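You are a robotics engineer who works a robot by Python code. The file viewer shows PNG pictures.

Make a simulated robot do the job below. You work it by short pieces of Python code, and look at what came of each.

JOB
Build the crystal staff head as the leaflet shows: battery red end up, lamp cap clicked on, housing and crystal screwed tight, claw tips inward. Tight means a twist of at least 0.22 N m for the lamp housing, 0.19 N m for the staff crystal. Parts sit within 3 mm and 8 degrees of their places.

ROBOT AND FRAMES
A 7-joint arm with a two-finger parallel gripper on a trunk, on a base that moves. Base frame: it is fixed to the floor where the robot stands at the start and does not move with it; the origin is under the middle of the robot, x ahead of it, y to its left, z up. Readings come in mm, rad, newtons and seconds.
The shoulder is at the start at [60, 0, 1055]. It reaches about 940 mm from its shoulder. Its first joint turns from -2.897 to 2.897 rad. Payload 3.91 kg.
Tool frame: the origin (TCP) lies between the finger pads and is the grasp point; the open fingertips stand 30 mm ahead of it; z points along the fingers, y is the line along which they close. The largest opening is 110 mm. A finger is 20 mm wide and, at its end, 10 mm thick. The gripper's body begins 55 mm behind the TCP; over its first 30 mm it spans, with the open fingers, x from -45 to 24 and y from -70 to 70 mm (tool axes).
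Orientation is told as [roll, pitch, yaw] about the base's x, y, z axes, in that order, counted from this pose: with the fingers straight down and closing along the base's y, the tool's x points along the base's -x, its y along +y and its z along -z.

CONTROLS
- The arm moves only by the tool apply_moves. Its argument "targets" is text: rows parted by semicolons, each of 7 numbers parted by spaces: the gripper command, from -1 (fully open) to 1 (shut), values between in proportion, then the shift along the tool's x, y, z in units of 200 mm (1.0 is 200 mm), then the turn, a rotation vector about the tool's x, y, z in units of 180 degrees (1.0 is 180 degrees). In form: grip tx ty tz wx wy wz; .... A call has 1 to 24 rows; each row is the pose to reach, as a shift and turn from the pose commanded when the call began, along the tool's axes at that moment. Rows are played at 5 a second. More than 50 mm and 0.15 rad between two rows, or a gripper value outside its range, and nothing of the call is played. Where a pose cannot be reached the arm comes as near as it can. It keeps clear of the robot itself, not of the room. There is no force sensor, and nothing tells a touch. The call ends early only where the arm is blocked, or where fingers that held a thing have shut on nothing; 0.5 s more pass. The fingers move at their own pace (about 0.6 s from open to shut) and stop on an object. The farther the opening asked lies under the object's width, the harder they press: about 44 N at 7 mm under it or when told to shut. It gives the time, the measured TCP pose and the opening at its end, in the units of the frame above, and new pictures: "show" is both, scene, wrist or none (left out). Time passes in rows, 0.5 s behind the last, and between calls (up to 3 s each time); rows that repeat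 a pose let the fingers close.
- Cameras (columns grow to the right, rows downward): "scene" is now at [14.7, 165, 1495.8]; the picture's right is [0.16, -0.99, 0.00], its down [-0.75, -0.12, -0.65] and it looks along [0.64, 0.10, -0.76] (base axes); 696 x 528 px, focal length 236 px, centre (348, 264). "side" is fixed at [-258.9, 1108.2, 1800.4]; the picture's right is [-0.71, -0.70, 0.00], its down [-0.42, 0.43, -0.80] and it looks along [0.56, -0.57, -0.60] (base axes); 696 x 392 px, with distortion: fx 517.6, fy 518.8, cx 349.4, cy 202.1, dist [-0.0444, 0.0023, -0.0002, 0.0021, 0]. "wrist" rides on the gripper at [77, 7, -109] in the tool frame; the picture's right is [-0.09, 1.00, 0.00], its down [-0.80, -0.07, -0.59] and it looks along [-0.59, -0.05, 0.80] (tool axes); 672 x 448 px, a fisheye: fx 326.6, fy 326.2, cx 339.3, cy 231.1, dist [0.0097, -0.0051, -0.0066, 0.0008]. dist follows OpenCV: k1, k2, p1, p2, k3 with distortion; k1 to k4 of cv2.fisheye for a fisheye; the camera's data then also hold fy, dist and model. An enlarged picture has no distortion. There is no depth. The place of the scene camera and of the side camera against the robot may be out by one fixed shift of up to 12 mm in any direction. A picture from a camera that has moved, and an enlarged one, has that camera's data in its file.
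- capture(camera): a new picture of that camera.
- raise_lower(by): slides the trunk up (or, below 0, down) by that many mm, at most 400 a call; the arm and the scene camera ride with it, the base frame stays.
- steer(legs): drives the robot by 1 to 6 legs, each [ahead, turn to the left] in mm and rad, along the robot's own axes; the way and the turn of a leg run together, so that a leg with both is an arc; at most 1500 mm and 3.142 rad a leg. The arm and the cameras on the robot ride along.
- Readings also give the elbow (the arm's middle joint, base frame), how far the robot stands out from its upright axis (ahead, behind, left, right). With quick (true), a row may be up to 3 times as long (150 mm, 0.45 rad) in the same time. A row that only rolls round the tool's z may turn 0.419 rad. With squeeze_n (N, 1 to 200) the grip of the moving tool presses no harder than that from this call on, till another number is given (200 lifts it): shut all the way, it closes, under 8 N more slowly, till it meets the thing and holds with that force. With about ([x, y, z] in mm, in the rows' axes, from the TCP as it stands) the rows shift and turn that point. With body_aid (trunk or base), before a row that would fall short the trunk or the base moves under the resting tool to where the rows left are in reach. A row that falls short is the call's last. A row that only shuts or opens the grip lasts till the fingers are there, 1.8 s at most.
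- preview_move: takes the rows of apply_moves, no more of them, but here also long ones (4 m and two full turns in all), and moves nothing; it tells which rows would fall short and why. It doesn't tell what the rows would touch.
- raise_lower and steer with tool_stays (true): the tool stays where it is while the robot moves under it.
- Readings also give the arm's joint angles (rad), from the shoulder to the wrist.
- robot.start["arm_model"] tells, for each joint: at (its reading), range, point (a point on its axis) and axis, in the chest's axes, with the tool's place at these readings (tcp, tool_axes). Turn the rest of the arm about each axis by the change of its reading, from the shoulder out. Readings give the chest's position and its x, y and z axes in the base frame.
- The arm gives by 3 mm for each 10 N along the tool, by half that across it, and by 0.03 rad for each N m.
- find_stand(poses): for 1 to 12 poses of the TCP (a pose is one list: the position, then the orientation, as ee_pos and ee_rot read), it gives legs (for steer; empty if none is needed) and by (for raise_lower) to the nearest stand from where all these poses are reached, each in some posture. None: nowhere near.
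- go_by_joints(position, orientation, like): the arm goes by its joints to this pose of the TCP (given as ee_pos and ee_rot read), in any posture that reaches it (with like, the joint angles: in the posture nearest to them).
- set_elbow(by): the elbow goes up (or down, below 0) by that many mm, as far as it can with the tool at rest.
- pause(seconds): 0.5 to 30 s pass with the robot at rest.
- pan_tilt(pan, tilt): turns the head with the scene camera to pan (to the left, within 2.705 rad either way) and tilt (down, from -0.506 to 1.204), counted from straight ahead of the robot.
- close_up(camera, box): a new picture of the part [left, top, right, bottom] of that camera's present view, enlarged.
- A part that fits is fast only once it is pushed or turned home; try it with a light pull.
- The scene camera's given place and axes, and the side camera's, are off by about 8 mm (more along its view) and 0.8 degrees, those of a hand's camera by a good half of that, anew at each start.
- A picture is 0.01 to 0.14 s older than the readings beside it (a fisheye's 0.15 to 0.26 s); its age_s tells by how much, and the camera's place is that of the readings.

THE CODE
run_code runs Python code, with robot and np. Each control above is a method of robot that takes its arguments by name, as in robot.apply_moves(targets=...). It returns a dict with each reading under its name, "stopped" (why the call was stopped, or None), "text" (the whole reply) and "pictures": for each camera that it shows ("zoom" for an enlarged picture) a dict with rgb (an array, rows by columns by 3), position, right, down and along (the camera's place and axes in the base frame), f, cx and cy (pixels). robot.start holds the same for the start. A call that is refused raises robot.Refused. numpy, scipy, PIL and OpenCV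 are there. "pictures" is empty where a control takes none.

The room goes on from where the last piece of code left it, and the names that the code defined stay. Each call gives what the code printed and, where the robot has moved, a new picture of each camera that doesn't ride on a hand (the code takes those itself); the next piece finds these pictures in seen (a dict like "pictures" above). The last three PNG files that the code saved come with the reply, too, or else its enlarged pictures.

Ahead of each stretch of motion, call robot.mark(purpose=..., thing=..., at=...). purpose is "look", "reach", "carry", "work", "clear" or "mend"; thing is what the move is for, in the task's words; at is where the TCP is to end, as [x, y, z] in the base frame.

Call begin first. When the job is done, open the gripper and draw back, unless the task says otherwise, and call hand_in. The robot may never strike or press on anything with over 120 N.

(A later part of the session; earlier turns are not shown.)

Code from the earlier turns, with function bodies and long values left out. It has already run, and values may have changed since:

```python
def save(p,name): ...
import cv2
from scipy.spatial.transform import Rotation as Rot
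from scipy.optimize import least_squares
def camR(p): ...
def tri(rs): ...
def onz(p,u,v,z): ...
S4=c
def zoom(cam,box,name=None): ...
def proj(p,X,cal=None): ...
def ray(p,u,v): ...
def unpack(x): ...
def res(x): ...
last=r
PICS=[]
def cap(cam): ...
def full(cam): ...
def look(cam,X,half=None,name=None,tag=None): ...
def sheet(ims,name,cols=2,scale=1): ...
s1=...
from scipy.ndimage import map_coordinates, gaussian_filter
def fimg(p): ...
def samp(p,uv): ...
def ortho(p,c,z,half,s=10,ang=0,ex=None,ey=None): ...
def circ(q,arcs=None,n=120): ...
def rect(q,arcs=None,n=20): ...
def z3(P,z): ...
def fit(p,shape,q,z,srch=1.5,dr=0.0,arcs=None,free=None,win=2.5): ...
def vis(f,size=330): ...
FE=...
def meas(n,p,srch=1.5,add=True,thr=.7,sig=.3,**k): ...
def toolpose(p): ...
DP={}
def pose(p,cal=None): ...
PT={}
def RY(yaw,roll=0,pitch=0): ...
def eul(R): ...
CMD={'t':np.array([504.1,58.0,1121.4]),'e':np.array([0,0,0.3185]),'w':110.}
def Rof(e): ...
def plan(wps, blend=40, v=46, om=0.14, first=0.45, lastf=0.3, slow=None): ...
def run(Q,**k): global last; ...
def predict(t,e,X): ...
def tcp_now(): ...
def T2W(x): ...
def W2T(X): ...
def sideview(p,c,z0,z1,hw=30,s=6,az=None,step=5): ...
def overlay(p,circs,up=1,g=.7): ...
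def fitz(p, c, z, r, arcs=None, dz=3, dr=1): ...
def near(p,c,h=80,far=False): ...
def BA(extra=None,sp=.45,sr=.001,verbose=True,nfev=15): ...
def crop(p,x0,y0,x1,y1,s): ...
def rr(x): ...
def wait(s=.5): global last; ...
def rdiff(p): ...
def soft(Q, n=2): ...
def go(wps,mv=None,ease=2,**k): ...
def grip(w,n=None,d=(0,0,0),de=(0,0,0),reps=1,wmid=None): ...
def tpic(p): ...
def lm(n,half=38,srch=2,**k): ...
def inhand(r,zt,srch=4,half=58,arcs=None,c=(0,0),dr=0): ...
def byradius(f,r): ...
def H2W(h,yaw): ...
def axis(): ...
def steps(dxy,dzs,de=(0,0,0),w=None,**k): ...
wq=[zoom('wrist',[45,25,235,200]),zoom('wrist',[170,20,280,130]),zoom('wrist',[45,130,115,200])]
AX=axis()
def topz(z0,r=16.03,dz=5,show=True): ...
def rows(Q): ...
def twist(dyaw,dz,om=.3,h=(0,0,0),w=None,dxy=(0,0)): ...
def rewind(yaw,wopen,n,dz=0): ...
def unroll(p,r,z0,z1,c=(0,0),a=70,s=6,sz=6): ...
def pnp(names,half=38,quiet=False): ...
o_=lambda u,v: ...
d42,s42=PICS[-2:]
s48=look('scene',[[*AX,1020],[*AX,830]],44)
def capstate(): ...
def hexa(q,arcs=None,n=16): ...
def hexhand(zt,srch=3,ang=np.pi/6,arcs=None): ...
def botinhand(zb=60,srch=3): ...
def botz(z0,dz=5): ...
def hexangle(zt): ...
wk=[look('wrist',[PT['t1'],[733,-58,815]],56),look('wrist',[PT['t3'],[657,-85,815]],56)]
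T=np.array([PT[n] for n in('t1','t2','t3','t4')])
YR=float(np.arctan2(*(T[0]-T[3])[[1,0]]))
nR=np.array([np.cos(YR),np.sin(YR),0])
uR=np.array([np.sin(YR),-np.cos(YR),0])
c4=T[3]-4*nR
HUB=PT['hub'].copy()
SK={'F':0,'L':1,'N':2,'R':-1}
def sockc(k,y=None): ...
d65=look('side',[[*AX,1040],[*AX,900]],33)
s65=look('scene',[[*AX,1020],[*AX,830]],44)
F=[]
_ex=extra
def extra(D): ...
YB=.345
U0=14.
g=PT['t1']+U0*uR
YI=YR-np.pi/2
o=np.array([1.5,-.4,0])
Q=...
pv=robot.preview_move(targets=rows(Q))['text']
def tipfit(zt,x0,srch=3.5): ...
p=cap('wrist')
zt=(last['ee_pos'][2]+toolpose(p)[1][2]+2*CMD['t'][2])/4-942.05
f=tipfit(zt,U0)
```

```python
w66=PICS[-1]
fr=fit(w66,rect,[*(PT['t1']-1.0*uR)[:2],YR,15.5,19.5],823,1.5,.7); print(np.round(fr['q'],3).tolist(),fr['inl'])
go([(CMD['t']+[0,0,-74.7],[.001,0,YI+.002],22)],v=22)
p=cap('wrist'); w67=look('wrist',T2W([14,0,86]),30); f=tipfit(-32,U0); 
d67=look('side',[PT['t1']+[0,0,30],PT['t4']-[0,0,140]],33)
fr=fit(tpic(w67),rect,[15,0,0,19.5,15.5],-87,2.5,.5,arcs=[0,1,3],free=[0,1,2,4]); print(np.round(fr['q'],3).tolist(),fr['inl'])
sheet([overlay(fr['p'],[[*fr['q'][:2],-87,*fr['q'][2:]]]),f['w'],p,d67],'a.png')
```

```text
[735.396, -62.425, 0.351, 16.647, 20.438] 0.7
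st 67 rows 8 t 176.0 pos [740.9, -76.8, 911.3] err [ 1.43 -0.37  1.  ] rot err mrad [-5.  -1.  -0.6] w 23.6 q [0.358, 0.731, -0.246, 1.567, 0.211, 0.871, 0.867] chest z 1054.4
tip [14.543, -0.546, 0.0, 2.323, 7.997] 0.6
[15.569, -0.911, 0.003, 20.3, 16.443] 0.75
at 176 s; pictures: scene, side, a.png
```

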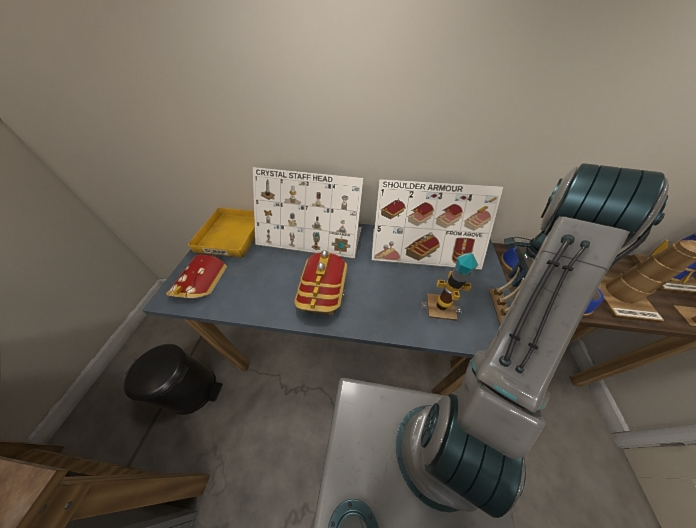

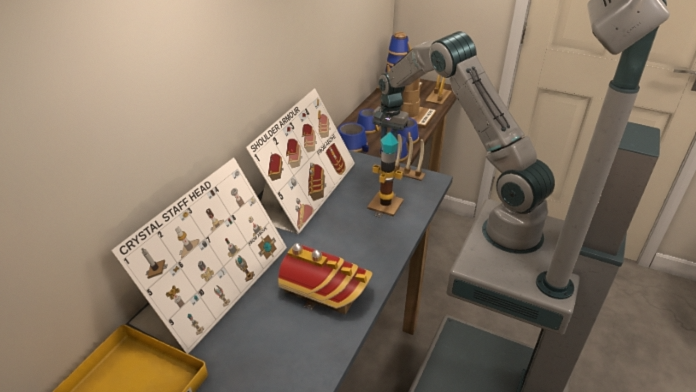

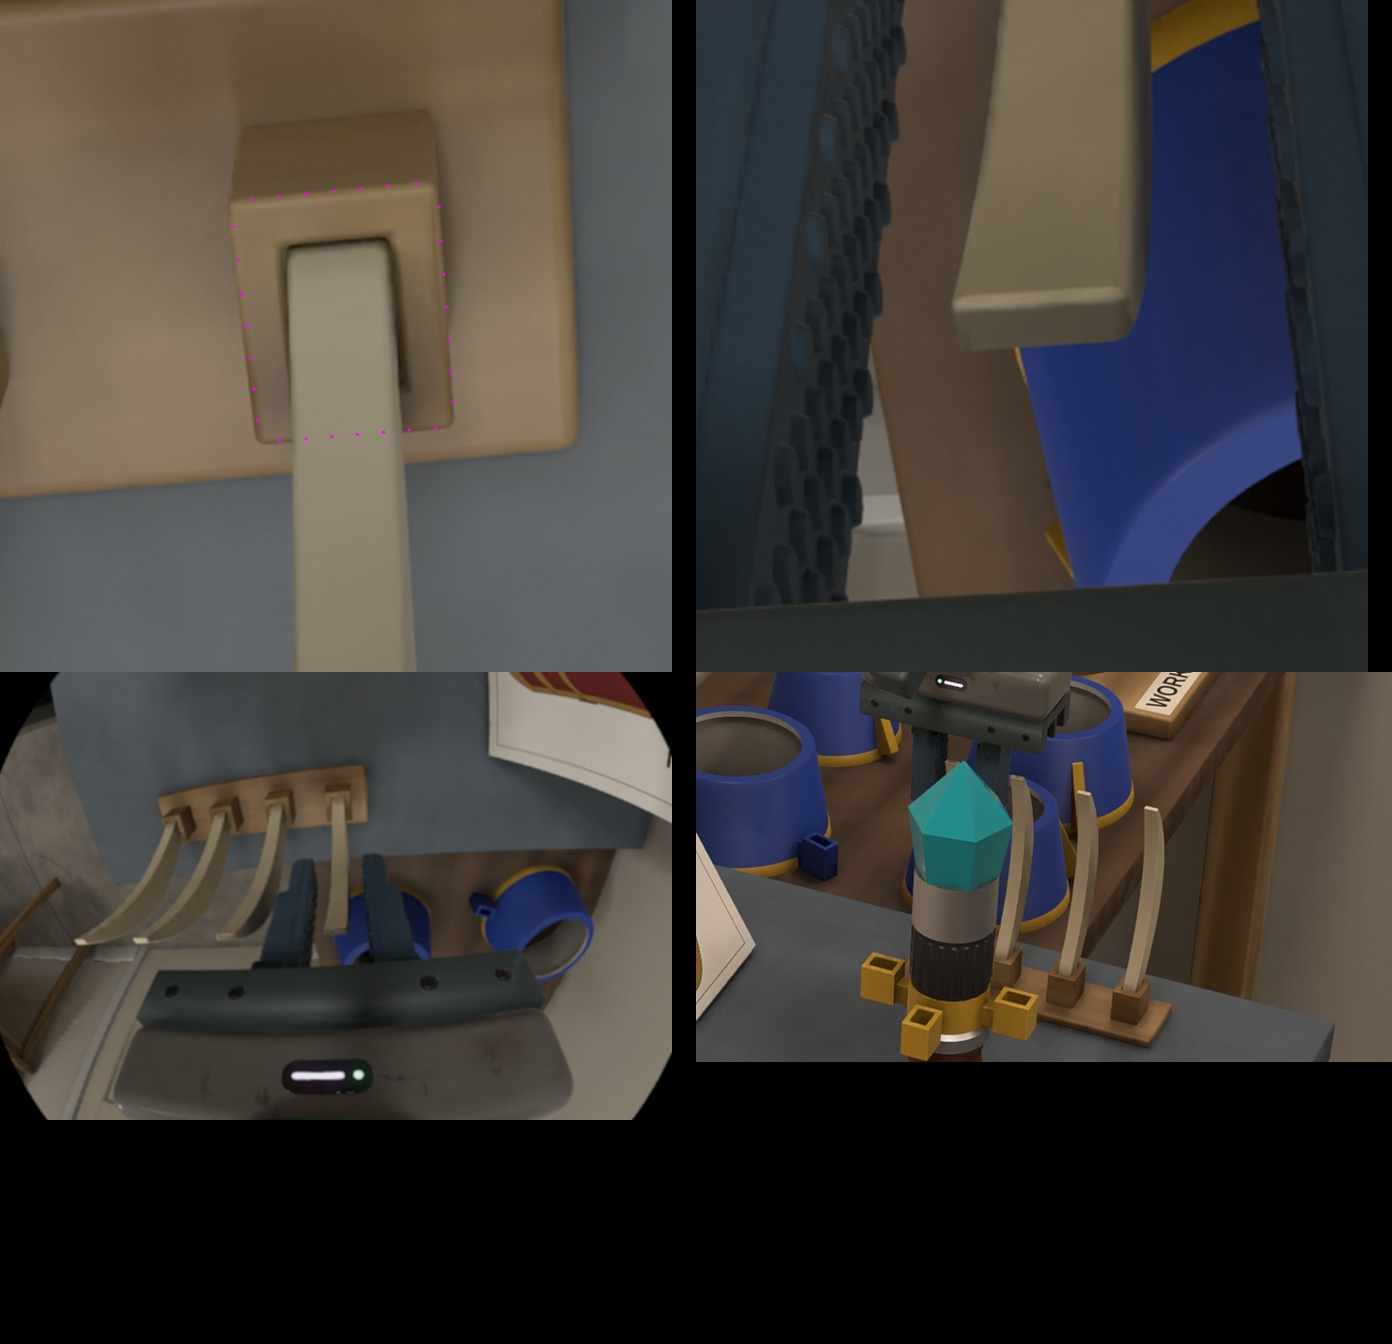

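```python
d=H2W([0,-.8,0],YI)
grip(0,28,d=d,wmid=18,reps=2)
w68=look('wrist',T2W([14,0,86]),30); f=tipfit(-32,U0)
fr=fit(tpic(w68),rect,[15.5,0,0,20.3,16.45],-87,1.5,arcs=[0,1,3],free=[0,1,2]); print(np.round(fr['q'],3).tolist(),fr['inl'])
cL=sockc('L')[0]; robot.mark(purpose='carry',thing='claw 1',at=[float(cL[0]-5.2),float(cL[1]+14.5),1024])
assert 6<last['gripper_width']<9
steps((0,0),[3,9,17,26,35,40,41])
p=cap('wrist'); w69=look('wrist',T2W([17,0,95]),24); f=tipfit(-32,U0)
d69=look('side',[PT['t1']+[0,0,30],PT['t4']-[0,0,140]],33); s69=look('scene',[PT['t1']-[0,0,80]],44)
sheet([w69,p,s69,d69],'a.png')
```

```text
st 68 rows 3 t 177.6 pos [741.5, -76.3, 910.3] err [ 1.28 -0.14  0.  ] rot err mrad [3.  1.  0.4] w 7.9 q [0.361, 0.731, -0.243, 1.569, 0.215, 0.866, 0.864] chest z 1054.4
tip [13.263, -0.103, 0.008, 2.358, 8.109] 0.66
[14.744, 0.358, 0.002, 20.3, 16.45] 0.6166666666666667
st 69 rows 7 t 179.5 pos [740.2, -76.4, 950.8] err [-0.02 -0.24 -0.5 ] rot err mrad [3.  1.  0.4] w 7.9 q [0.351, 0.674, -0.257, 1.543, 0.201, 0.946, 0.874] chest z 1054.4
tip [13.262, 0.02, 0.008, 2.348, 7.922] 0.6
at 179 s; pictures: scene, side, a.png
```

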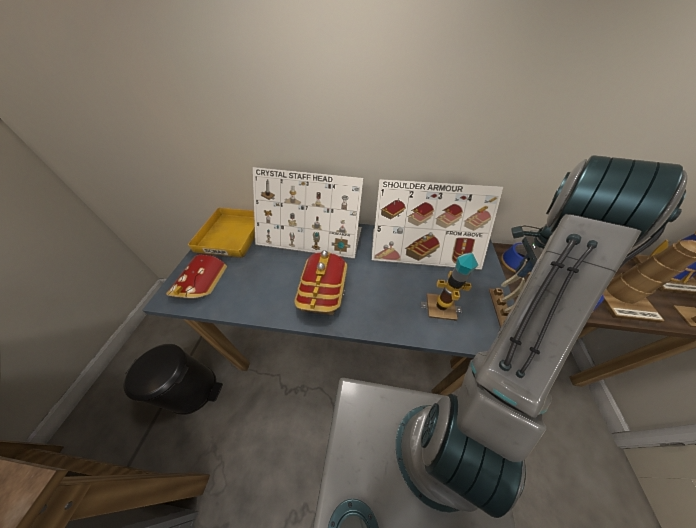

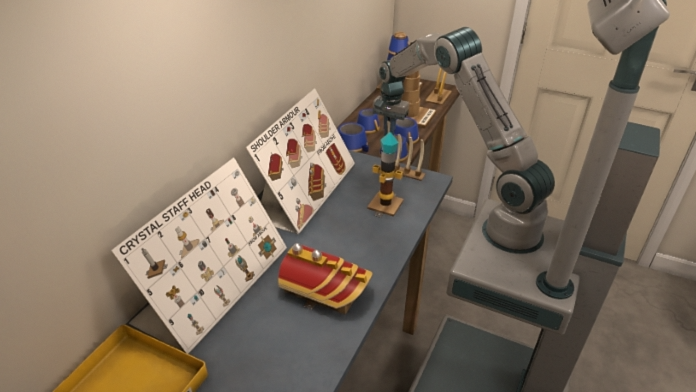

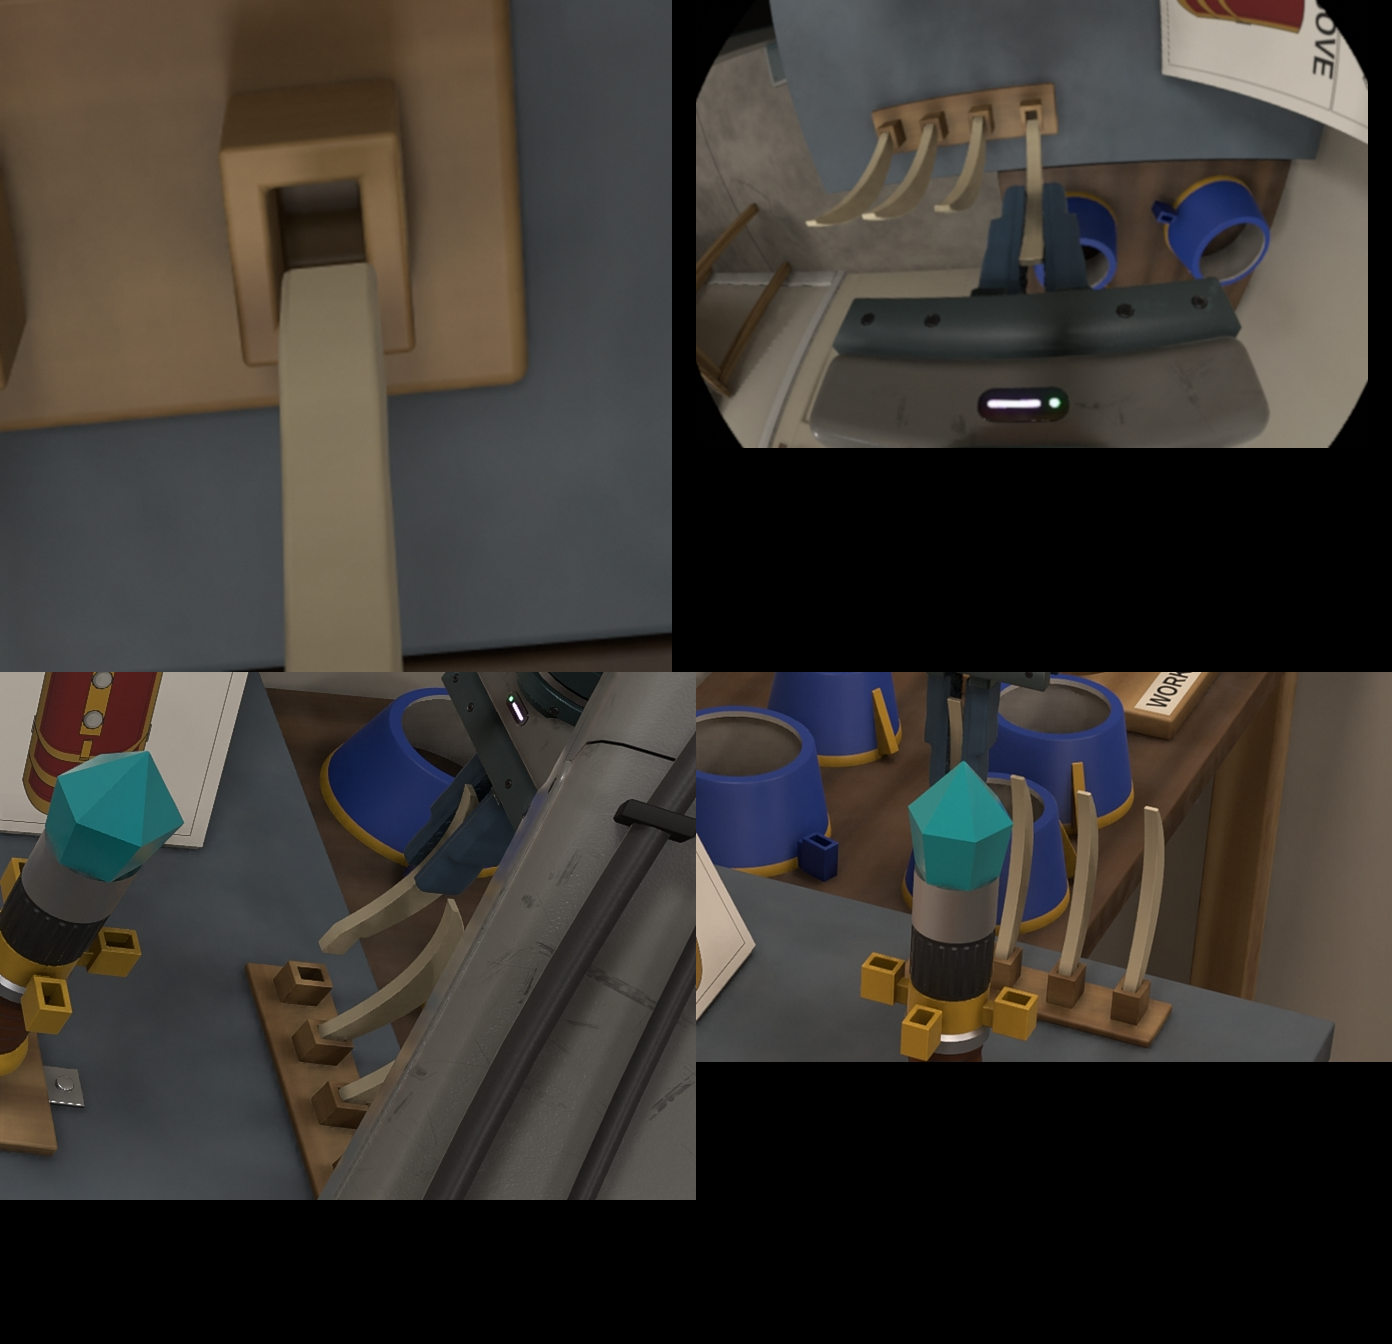

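```python
def lookn(cam,X,half,n=6):
    zs=[look(cam,X,half) for i in range(n)]; z=zs[0]; z['rgb']=np.mean([q['rgb'] for q in zs],0).round().astype(np.uint8); del PICS[-n+1:]; return z
R,t=tcp_now(); pc=T2W([14.8,0,90]); print(t,pc)
s69=lookn('scene',[pc],30)
im=sideview(s69,pc-4*nR,835,895,22,16,az=YR-np.pi/2)
h=tpic(w69)
for zz in (-100,-102,-104): print(zz,onz(h,286,269,zz),onz(h,368,263,zz))
sheet([im,overlay(s69,[],1)],'a.png')
```

```text
[740.63 -76.09 951.1 ] [736.07 -61.93 861.12]
-100 [  21.64    3.63 -100.  ] [  21.51   -3.32 -100.  ]
-102 [  21.02    3.75 -102.  ] [  20.89   -3.27 -102.  ]
-104 [  20.4     3.86 -104.  ] [  20.27   -3.22 -104.  ]
at 179 s; pictures: a.png
```

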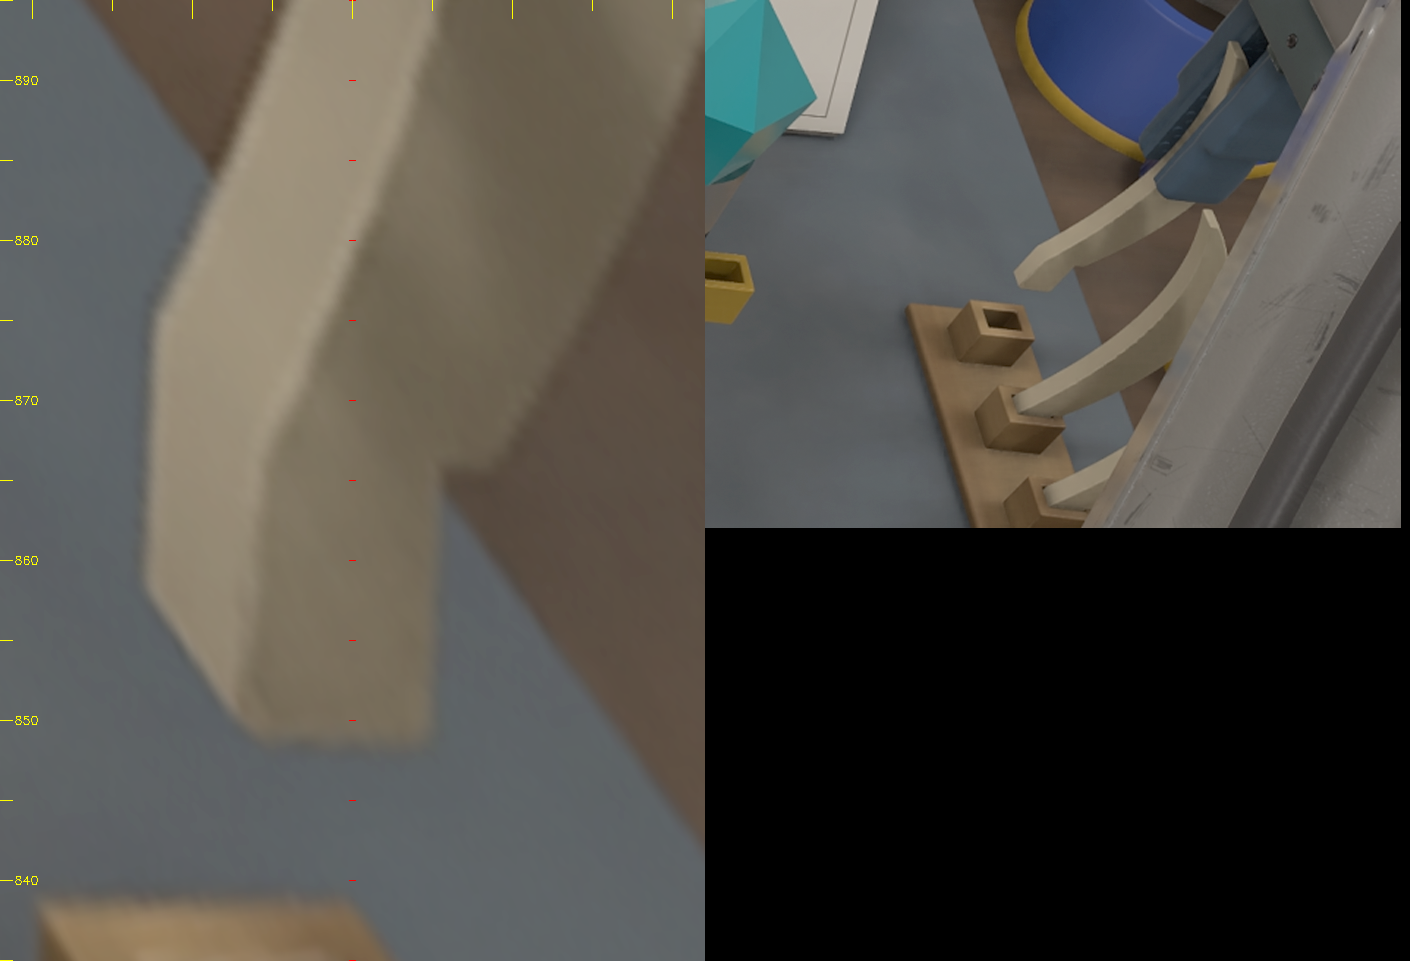

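```python
def place_pose(k,yaw,peg,h,lean=.043):
    c,a=sockc(k); u=np.array([np.cos(a),np.sin(a),0]); R=Rot.from_rotvec(-lean*np.cross([0,0,1],u)).as_matrix()@RY(yaw)
    e=eul(R); e[2]+=2*np.pi*np.round((yaw-e[2])/(2*np.pi)); return c+[0,0,h]-R@np.array(peg),e
def polar(r,deg,z): return np.r_[HUB[:2]+r*np.array([np.cos(np.radians(deg)),np.sin(np.radians(deg))]),z]
PEG=np.array([15.2,-.2,102.6]); o=np.array([1.3,-.3,0])
tp,ep=place_pose('L',YB+np.pi/2,PEG,4.5); print(tp,ep)
Q=soft(plan([(polar(170,-25,1060),None,0),(polar(125,25,1075),None,0),(polar(100,75,1075),None,0),(tp-o+[0,0,28],ep,0),(tp-o,ep,0)],blend=[60,60,50,14],om=.2,slow=[(-15,10)])); Q=np.r_[Q,Q[-1:]]; print(Q)
pv=robot.preview_move(targets=rows(Q))['text']; print(pv); assert 'every row' in pv
run(Q,quick=True)
def pegbox(c,u,up=(0,0,1),L=17,a=12,b=8):
    u=np.array(u,float); up=np.array(up,float); v=np.cross(up,u); v/=np.linalg.norm(v); u=np.cross(v,up); o=[]
    for su in(1,-1):
        for sv in(1,-1): o+=[c+su*u*a/2+sv*v*b/2+up*z for z in np.linspace(0,L,7)]
    for s_ in(1,-1): o+=[c+s_*u*a/2+v*b/2*k for k in(-.5,0,.5)]+[c+s_*v*b/2+u*a/2*k for k in(-.6,-.2,.2,.6)]
    return np.array(o)
def mag(p,X,pts,half=20,size=660):
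    c=proj(p,X); sc=p['f']/((np.array(X)-pose(p)[1])@pose(p)[0][:,2]); s=size/(2*half*sc)
    im=cv2.warpAffine(p['rgb'],np.array([[s,0,size/2-s*c[0]],[0,s,size/2-s*c[1]]]),(size,size),flags=cv2.INTER_CUBIC); im=(255*(im/255.)**.75).astype(np.uint8)
    for P,col in zip(pts,[(255,0,255),(0,255,255),(255,0,0)]):
        for u in proj(p,P): cv2.circle(im,tuple(int(round(v*8)) for v in (u-c)*s+size/2),10,col,-1,cv2.LINE_AA,3)
    return im
def sockpts(k): c,a=sockc(k); return z3(rect([*c[:2],a,18.75,14.8],n=6)[0],936.0)
p=cap('wrist'); R,t=pnp(['kR','tabR','kN','kF'],half=26); c,a=sockc('L'); u=np.array([np.cos(a),np.sin(a),0]); pb=T2W(PEG); print('peg',pb,'socket',c)
s70=lookn('scene',[c+[0,0,10]],44,4); d70=lookn('side',[c+[0,0,10]],33,4)
sheet([mag(s70,c+[0,0,8],[pegbox(pb,u),sockpts('L')]),mag(d70,c+[0,0,8],[pegbox(pb,u),sockpts('L')]),p,d70],'a.png')
```

```text
[ 576.18  144.44 1044.08] [ 0.   -0.04  1.92]
[[ 740.73  -67.92  959.92    0.     -0.     -1.14    0.  ]
 [ 741.65  -52.9   975.64    0.     -0.     -0.99    0.  ]
 [ 742.83  -33.67  995.77    0.     -0.01   -0.79    0.  ]
 [ 744.02  -14.37 1015.96    0.     -0.01   -0.6     0.  ]
 [ 744.13    5.69 1034.3     0.     -0.01   -0.4     0.  ]
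 [ 741.96   27.41 1048.68    0.     -0.01   -0.21    0.  ]
 [ 737.51   50.78 1059.11    0.     -0.02   -0.01    0.  ]
 [ 730.77   75.81 1065.56    0.     -0.02    0.19    0.  ]
 [ 722.16  102.03 1068.93    0.     -0.02    0.38    0.  ]
 [ 711.08  126.35 1071.64    0.     -0.02    0.58    0.  ]
 [ 696.32  147.55 1073.62    0.     -0.03    0.78    0.  ]
 [ 677.25  165.09 1074.77    0.     -0.03    0.97    0.  ]
 [ 653.52  178.19 1074.99    0.     -0.03    1.17    0.  ]
 [ 629.86  184.21 1074.75    0.     -0.04    1.36    0.  ]
 [ 608.3   180.   1074.15    0.     -0.04    1.56    0.  ]
 [ 589.56  162.07 1073.07    0.     -0.04    1.76    0.  ]
 [ 574.91  144.77 1059.34    0.     -0.04    1.92    0.  ]
 [ 574.88  144.74 1051.94    0.     -0.04    1.92    0.  ]
 [ 574.88  144.74 1046.86    0.     -0.04    1.92    0.  ]
 [ 574.88  144.74 1044.64    0.     -0.04    1.92    0.  ]
 [ 574.88  144.74 1044.11    0.     -0.04    1.92    0.  ]
 [ 574.88  144.74 1044.08    0.     -0.04    1.92    0.  ]
 [ 574.88  144.74 1044.08    0.     -0.04    1.92    0.  ]]
every row is in reach
st 70 rows 23 t 184.1 pos [574.9, 145.2, 1043.7] err [ 0.02  0.46 -0.38] rot err mrad [6.  1.  1.2] w 7.9 q [0.442, 0.18, 0.405, 2.03, -0.037, 0.953, -1.618] chest z 1054.4
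kR wrist 70 [604.86  64.32  -1.23  18.76  15.08] 0.81 0.19 
kN wrist 70 [557.06  86.89   3.49  18.39  14.52] 1.0 0.08 
kF wrist 70 [626.07 114.97   0.35  18.84  15.56] 0.44 0.1 BAD
tcp [ 575.59  144.55 1042.24] off [ 0.7  -0.19 -1.84] rot off [5.07 1.4  0.81] cost 9.8
peg [578.99 134.17 939.09] socket [580.02 134.37 936.42]
at 184 s; pictures: scene, side, a.png
```

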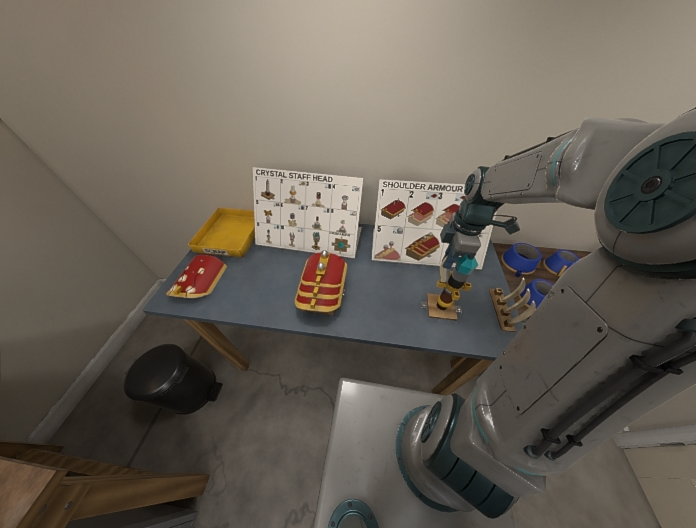

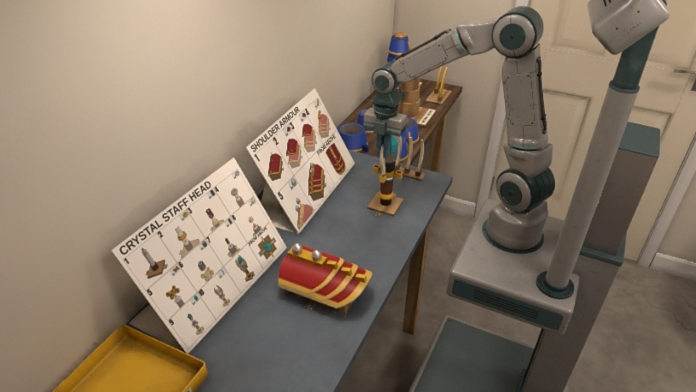

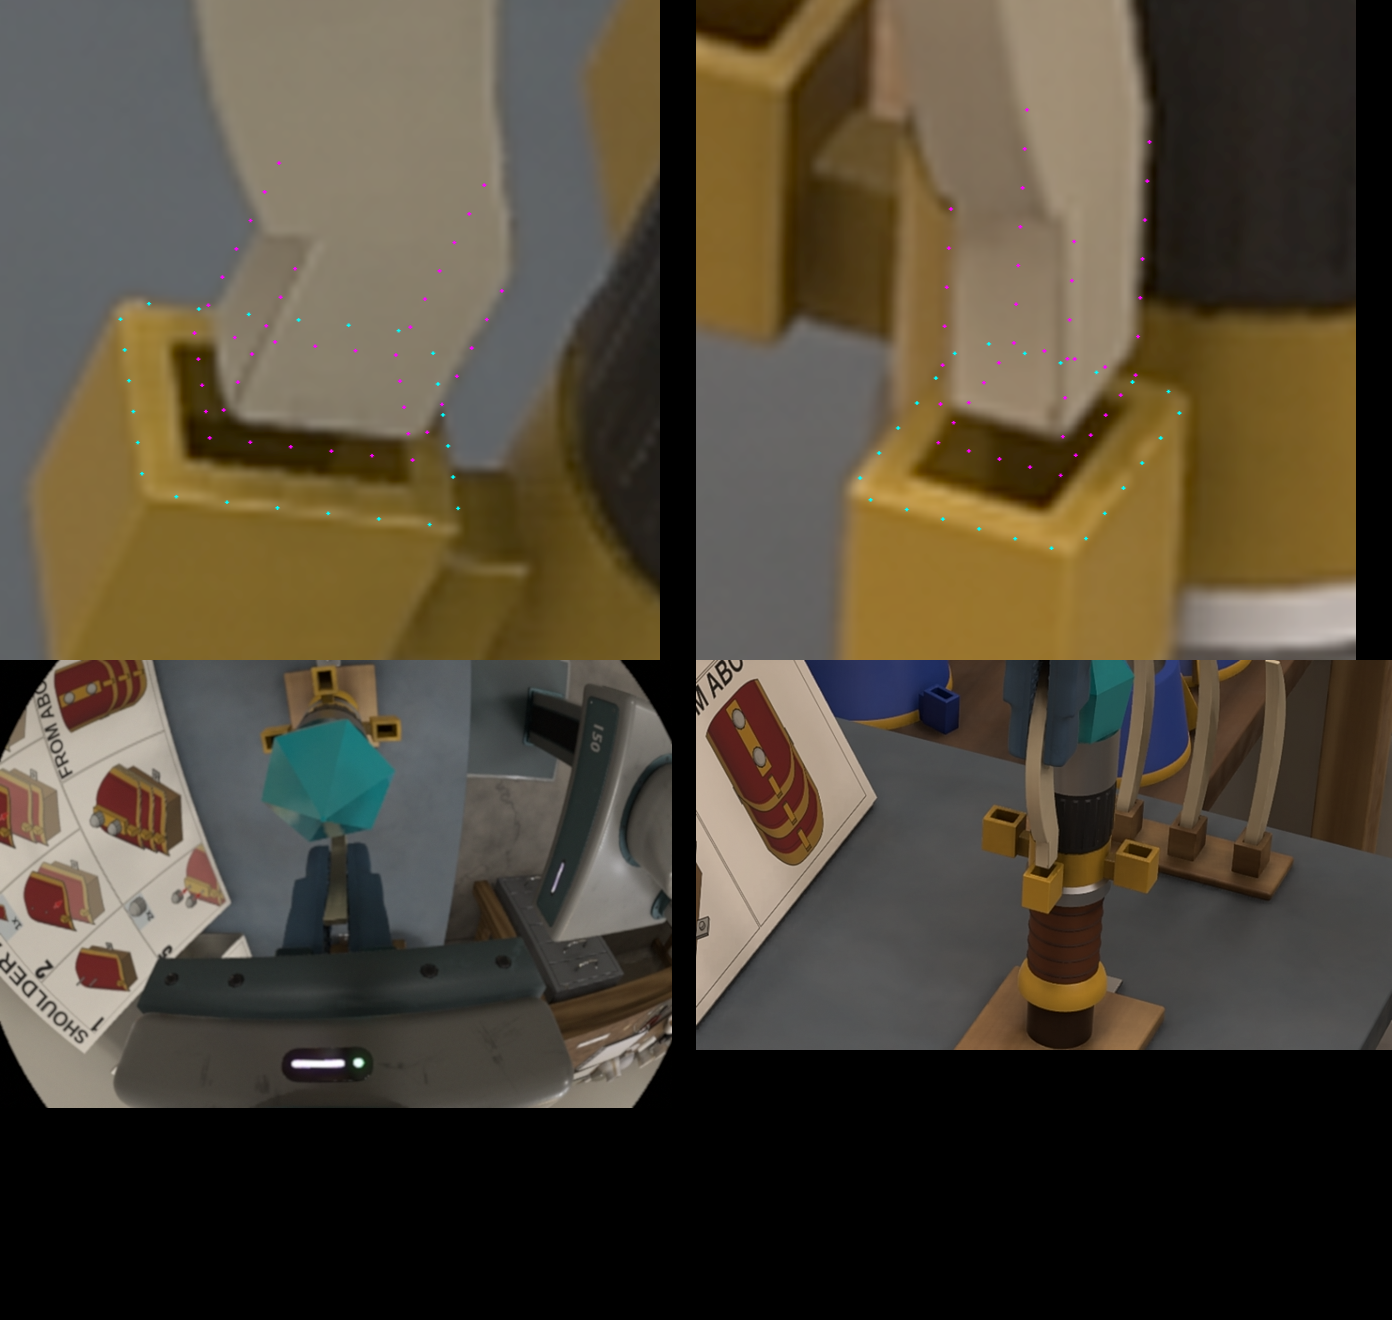

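```python
def fixscene(p,ks):
    key=('scene',p['st']); DP.pop(key,None); D=[]
    for k in ks:
        f=meas('k'+k,p,1,add=False)
        if f['inl']>.75: D.append(PT['k'+k][:2]-f['q'][:2])
    DP[key]=np.r_[0,0,0,np.mean(D,0),0]; print('scene shift',DP[key][3:])
def pegedges(x,u,p,rr=.9):
    # outline of a box with rounded upright edges, as seen from picture p
    c=x[:3]; v0=np.cross([0,0,1.],u); up=np.array([0,0,1.])+x[3]*u+x[4]*v0; up/=np.linalg.norm(up); v=np.cross(up,u); v/=np.linalg.norm(v); uu=np.cross(v,up); a,b=x[5]/2,x[6]/2
    w=pose(p)[1]-c; su,sv=np.sign(w@uu),np.sign(w@v); n=np.cross(up,w); n/=np.linalg.norm(n); P=[];T=[]
    for s_ in(1,-1):
        m=s_*n; e=c+np.sign(m@uu)*uu*(a-rr)+np.sign(m@v)*v*(b-rr)+rr*m
        for z in np.linspace(2,12,12): P.append(e+up*z); T.append(up)
    for k in np.linspace(-.65,.65,8): P.append(c+su*uu*a+v*b*k); T.append(v)
    for k in np.linspace(-.75,.75,10): P.append(c+sv*v*b+uu*a*k); T.append(uu)
    P=np.array(P); q=proj(p,P); tg=proj(p,P+.01*np.array(T))-q; N=np.stack([-tg[:,1],tg[:,0]],1); return q,N/np.linalg.norm(N,axis=1)[:,None]
def pegfit(ps,c0,u,sr=2.):
    x=np.r_[c0,0,0,12,8]; g=np.arange(-sr,sr+.01,.4); best=(-1,)
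    base=[pegedges(x,u,p) for p in ps]
    for dx in g:
        for dy in g:
            D=np.array([[dx,dy,dz] for dz in g]); S=0
            for p,(q,N) in zip(ps,base):
                qq=q[None]+(proj(p,c0+D)-proj(p,c0))[:,None]; S=S+np.sqrt(np.linalg.norm(samp(p,qq+.8*N)-samp(p,qq-.8*N),axis=-1)).mean(1)
            if S.max()>best[0]: best=(S.max(),D[S.argmax()])
    x[:3]+=best[1]
    for it in range(2):
        E=[]
        for p in ps:
            q,N=pegedges(x,u,p); t=np.arange(-2,2.01,.1); Q=q[:,None]+t[None,:,None]*N[:,None]; G=np.linalg.norm(samp(p,Q+.7*N[:,None])-samp(p,Q-.7*N[:,None]),axis=-1); k=gaussian_filter(G,(0,3)).argmax(1); E.append(q+t[k][:,None]*N)
        def rr(y):
            o=[]
            for p,e in zip(ps,E): q,N=pegedges(y,u,p); o.append(((e-q)*N).sum(1))
            return np.concatenate(o+[(y[5:]-[12,8])*1.5,y[3:5]*5])
        s=least_squares(rr,x,loss='cauchy',f_scale=.3,x_scale=[1,1,1,.05,.05,1,1]); x=s.x
    print('peg',x[:3],'lean u,v mrad',x[3:5]*1000,'size',x[5:],'inl',round((abs(s.fun)<.4).mean(),2)); return x
def pegvis(ps,x,u,k):
    v0=np.cross([0,0,1.],u); return [mag(p,sockc(k)[0]+[0,0,8],[pegbox(x[:3],u,np.array([0,0,1.])+x[3]*u+x[4]*v0,a=x[5],b=x[6]),sockpts(k)]) for p in ps]
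fixscene(s70,'NR'); x=pegfit([s70,d70],c+[-.5,0,4.3],u); print('need',c-x[:3],'in tool',W2T(x[:3]))
sheet(pegvis([s70,d70],x,u,'L'),'a.png')
```

```text
kN scene 70 [557.55  86.94   3.49  19.14  14.87] 0.97 0.09 
kR scene 70 [604.87  64.54  -1.22  18.65  15.12] 0.93 0.08 
scene shift [0.16 0.13 0.  ]
peg [578.77 134.17 941.78] lean u,v mrad [ -5.03 -10.73] size [11.84  7.97] inl 0.9
need [ 1.24  0.2  -5.35] in tool [15.01  0.01 99.92]
at 184 s; pictures: a.png
```

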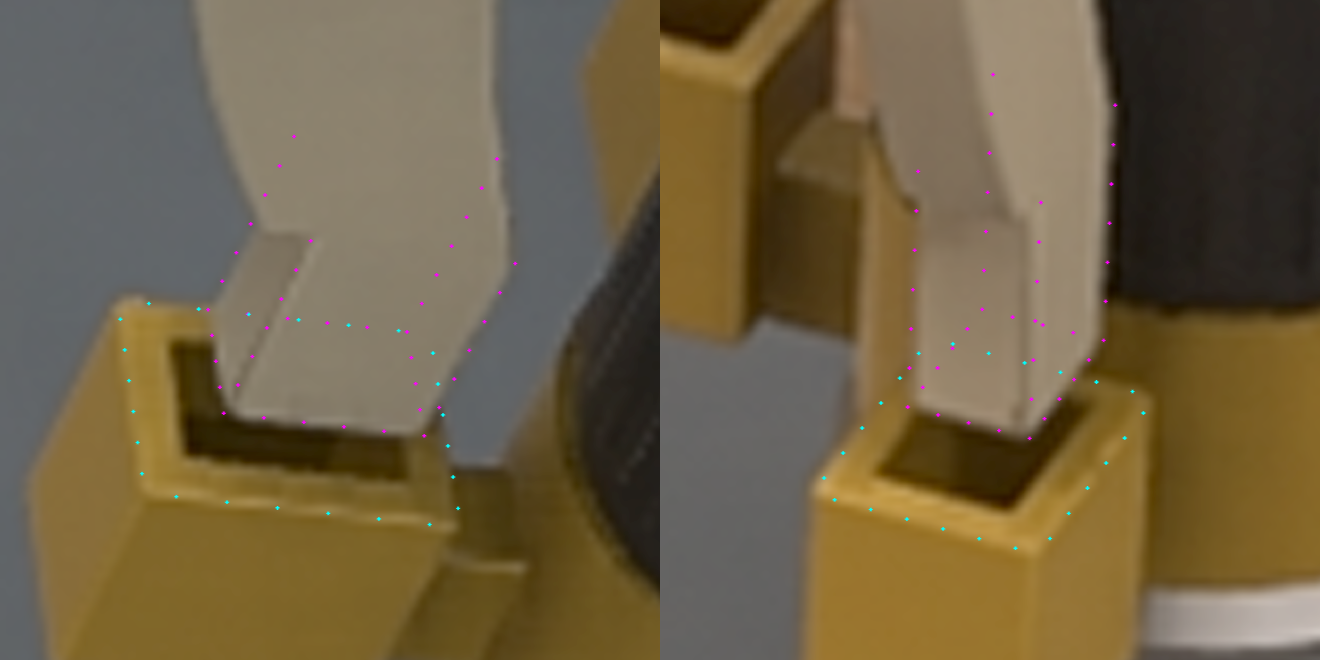

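```python
steps((c-x[:3])[:2],[-1.8,-3,-3,-3])
def pegcheck(k,ks,h):
    c,a=sockc(k); u=np.array([np.cos(a),np.sin(a),0])
    s_=lookn('scene',[c+[0,0,10]],44,4); d_=lookn('side',[c+[0,0,10]],33,4); fixscene(s_,ks); x=pegfit([s_,d_],c+[0,0,h],u); print('need',c-x[:3])
    sheet(pegvis([s_,d_],x,u,k),'a.png'); return x,c-x[:3]
x,nd=pegcheck('L','NR',2.3)
```

```text
st 71 rows 4 t 185.0 pos [576.4, 145.0, 1040.9] err [ 0.27  0.06 -0.18] rot err mrad [ 6.   1.  -0.8] w 7.9 q [0.44, 0.188, 0.403, 2.03, -0.04, 0.946, -1.614] chest z 1054.4
kN scene 71 [557.58  86.9    3.49  19.15  14.86] 0.97 0.1 
kR scene 71 [604.91  64.52  -1.22  18.66  15.14] 0.93 0.08 
scene shift [0.13 0.16 0.  ]
peg [580.62 134.25 938.93] lean u,v mrad [-9.84 -7.4 ] size [11.82  7.87] inl 0.89
need [-0.61  0.12 -2.5 ]
at 185 s; pictures: scene, side, a.png
```

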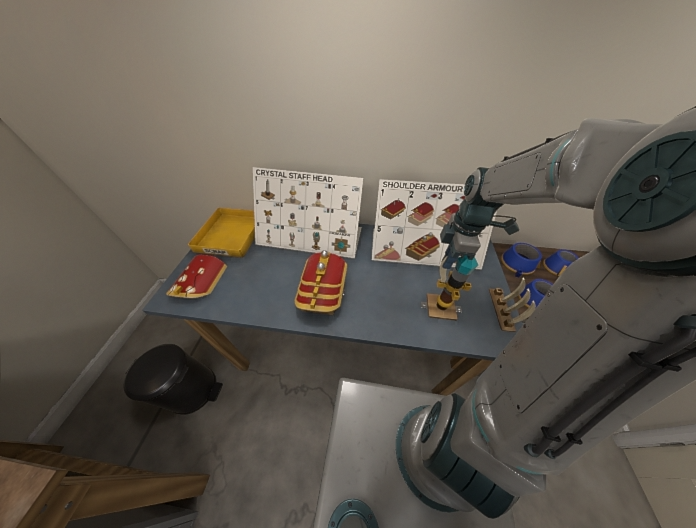

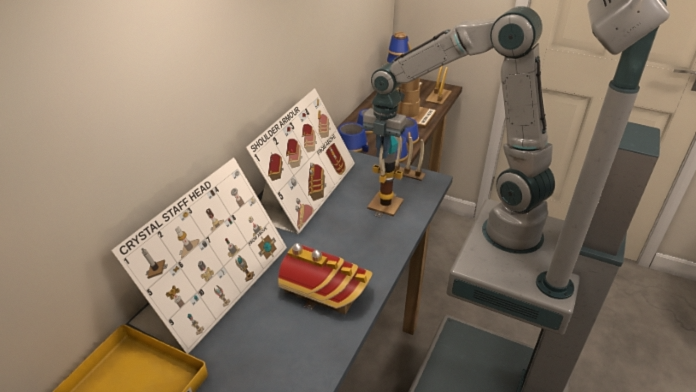

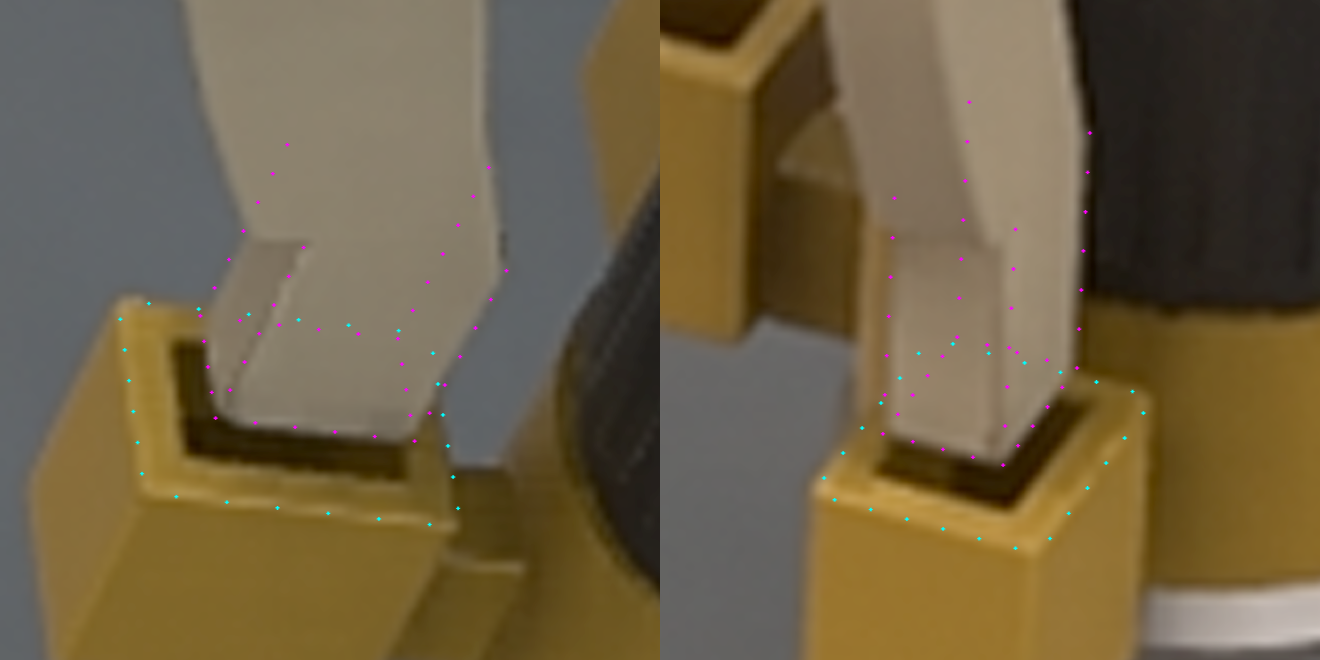

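```python
x0=x.copy(); t0c=CMD['t'].copy()
steps((-.5,.1),[-.3,-1,-2.2,-4,-6,-6.5])
def insertcheck(k):
    c,a=sockc(k); u=np.array([np.cos(a),np.sin(a),0]); xx=x0.copy(); xx[:3]=np.r_[c[:2],x0[2]+CMD['t'][2]-t0c[2]]
    s_=look('scene',[c+[0,0,10]],44); d_=look('side',[c+[0,0,10]],33); print('expected peg bottom',xx[2],'hand z err',last['ee_pos'][2]-CMD['t'][2],toolpose(full('wrist'))[1][2]-CMD['t'][2])
    sheet(pegvis([s_,d_],xx,u,k)+[s_,d_],'a.png')
insertcheck('L'); f=tipfit(-32,U0)
```

```text
st 72 rows 6 t 186.4 pos [577.5, 145.4, 1035.7] err [1.87 0.36 1.12] rot err mrad [ 6.   1.  -0.8] w 7.9 q [0.436, 0.197, 0.401, 2.04, -0.045, 0.927, -1.611] chest z 1054.4
expected peg bottom 932.4257718812564 hand z err 1.1180335328215278 -0.6824429488744954
tip [13.351, 0.075, 0.008, 2.415, 7.898] 0.68
at 186 s; pictures: scene, side, a.png
```

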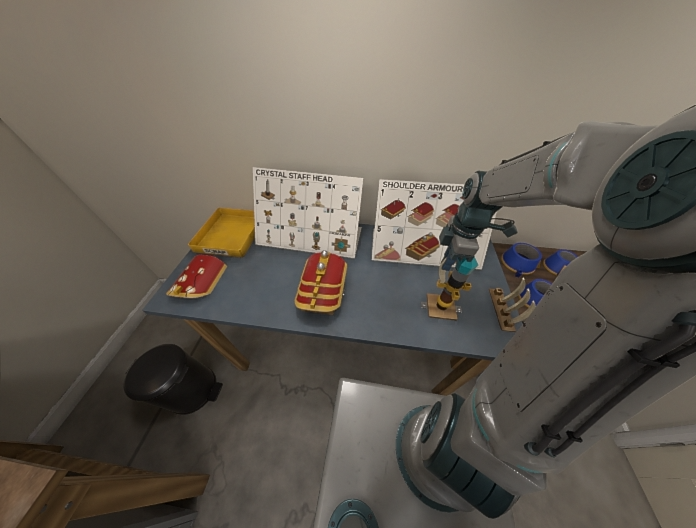

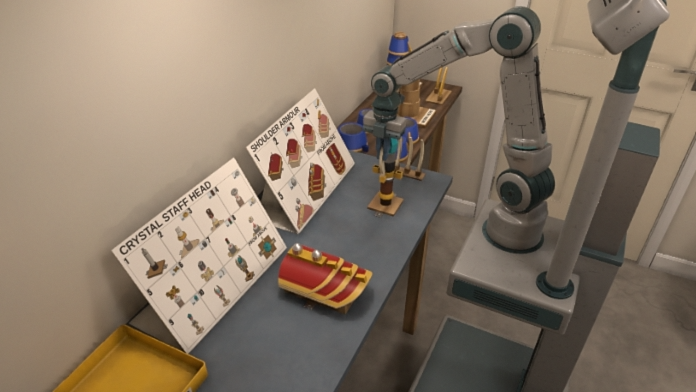

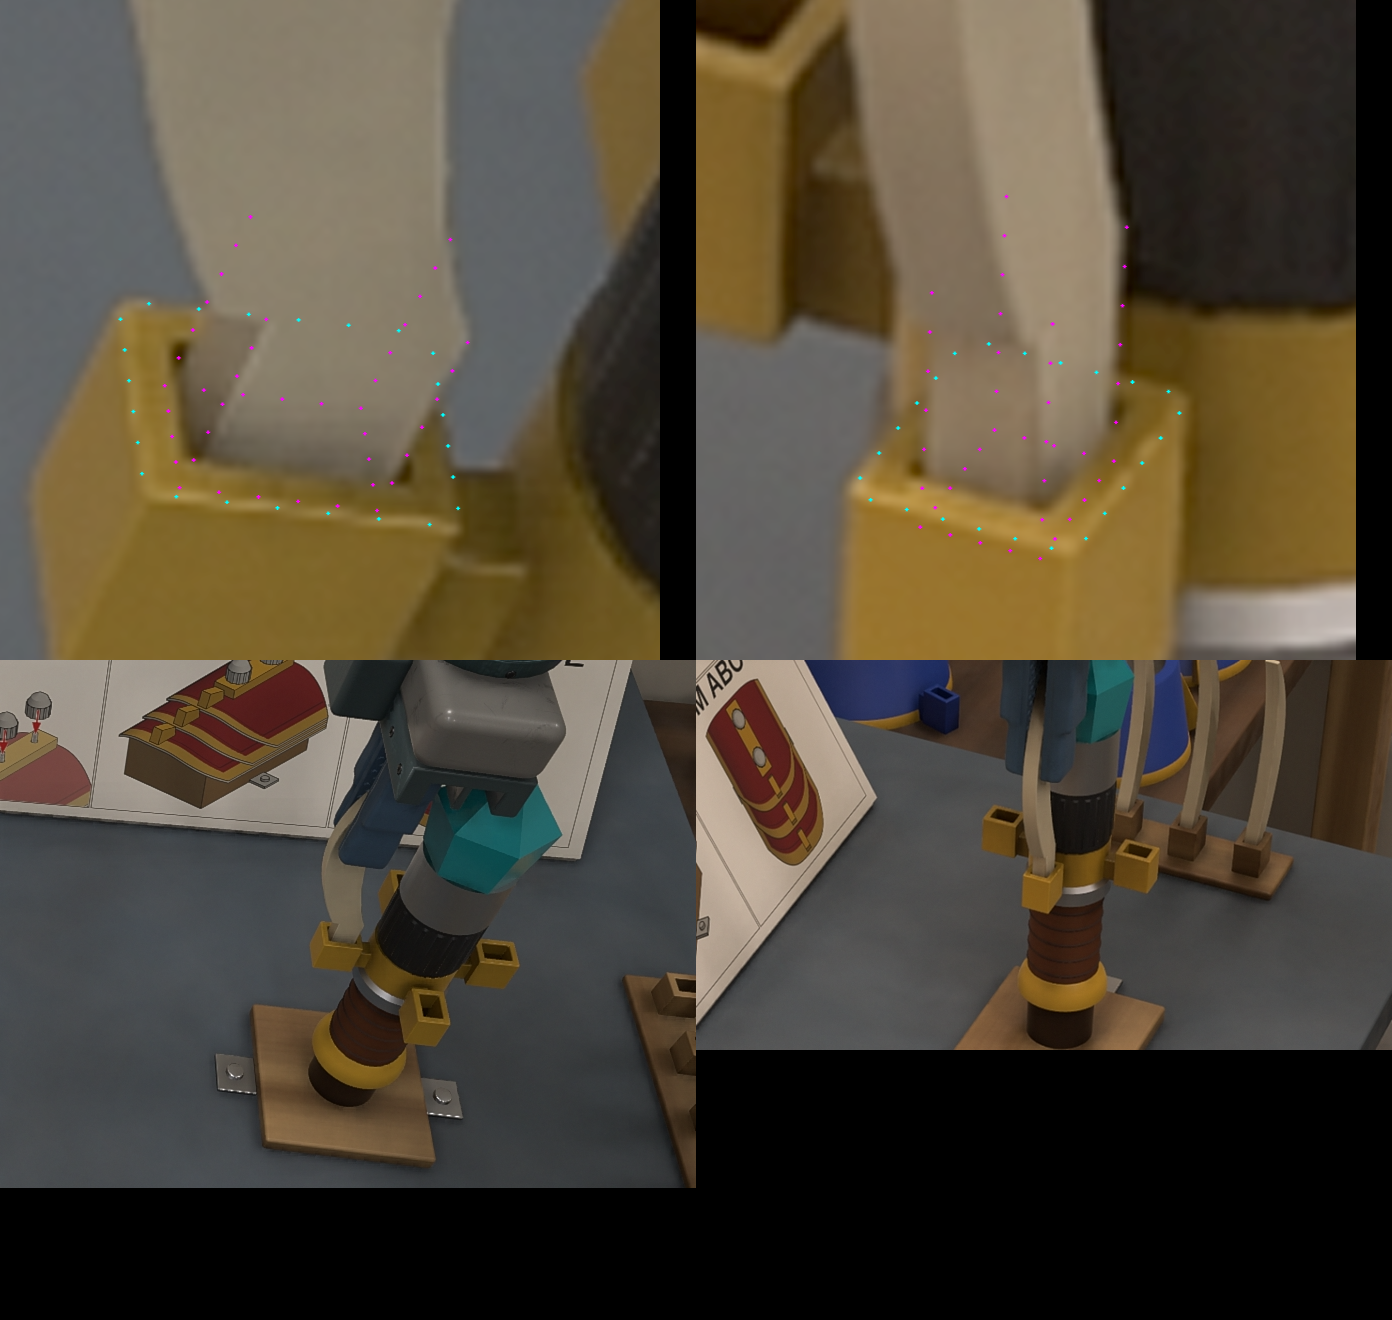

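```python
robot.mark(purpose='work',thing='claw 1',at=[576,144.5,1022])
steps((0,0),[-3.5,-8,-12,-15,-17,-17])
insertcheck('L'); f=tipfit(-32,U0); R,t=pnp(['kR','kN'],half=26)
```

```text
st 73 rows 6 t 187.7 pos [575.5, 145.2, 1021.9] err [-0.13  0.16  4.32] rot err mrad [2.  4.  0.2] w 7.9 q [0.429, 0.215, 0.4, 2.059, -0.058, 0.89, -1.597] chest z 1054.5
expected peg bottom 915.4257718812564 hand z err 4.31803353282146 4.681118956055116
tip [13.341, 0.082, 0.005, 2.397, 7.893] 0.68
kR wrist 73 [604.51  65.88  -1.23  18.71  14.7 ] 0.89 0.11 
kN wrist 73 [556.8   88.36   3.49  18.53  14.47] 0.8 0.07 
tcp [ 575.89  144.87 1020.82] off [ 0.27 -0.17  3.24] rot off [ 1.58  3.47 -0.12] cost 6.8
at 188 s; pictures: scene, side, a.png
```

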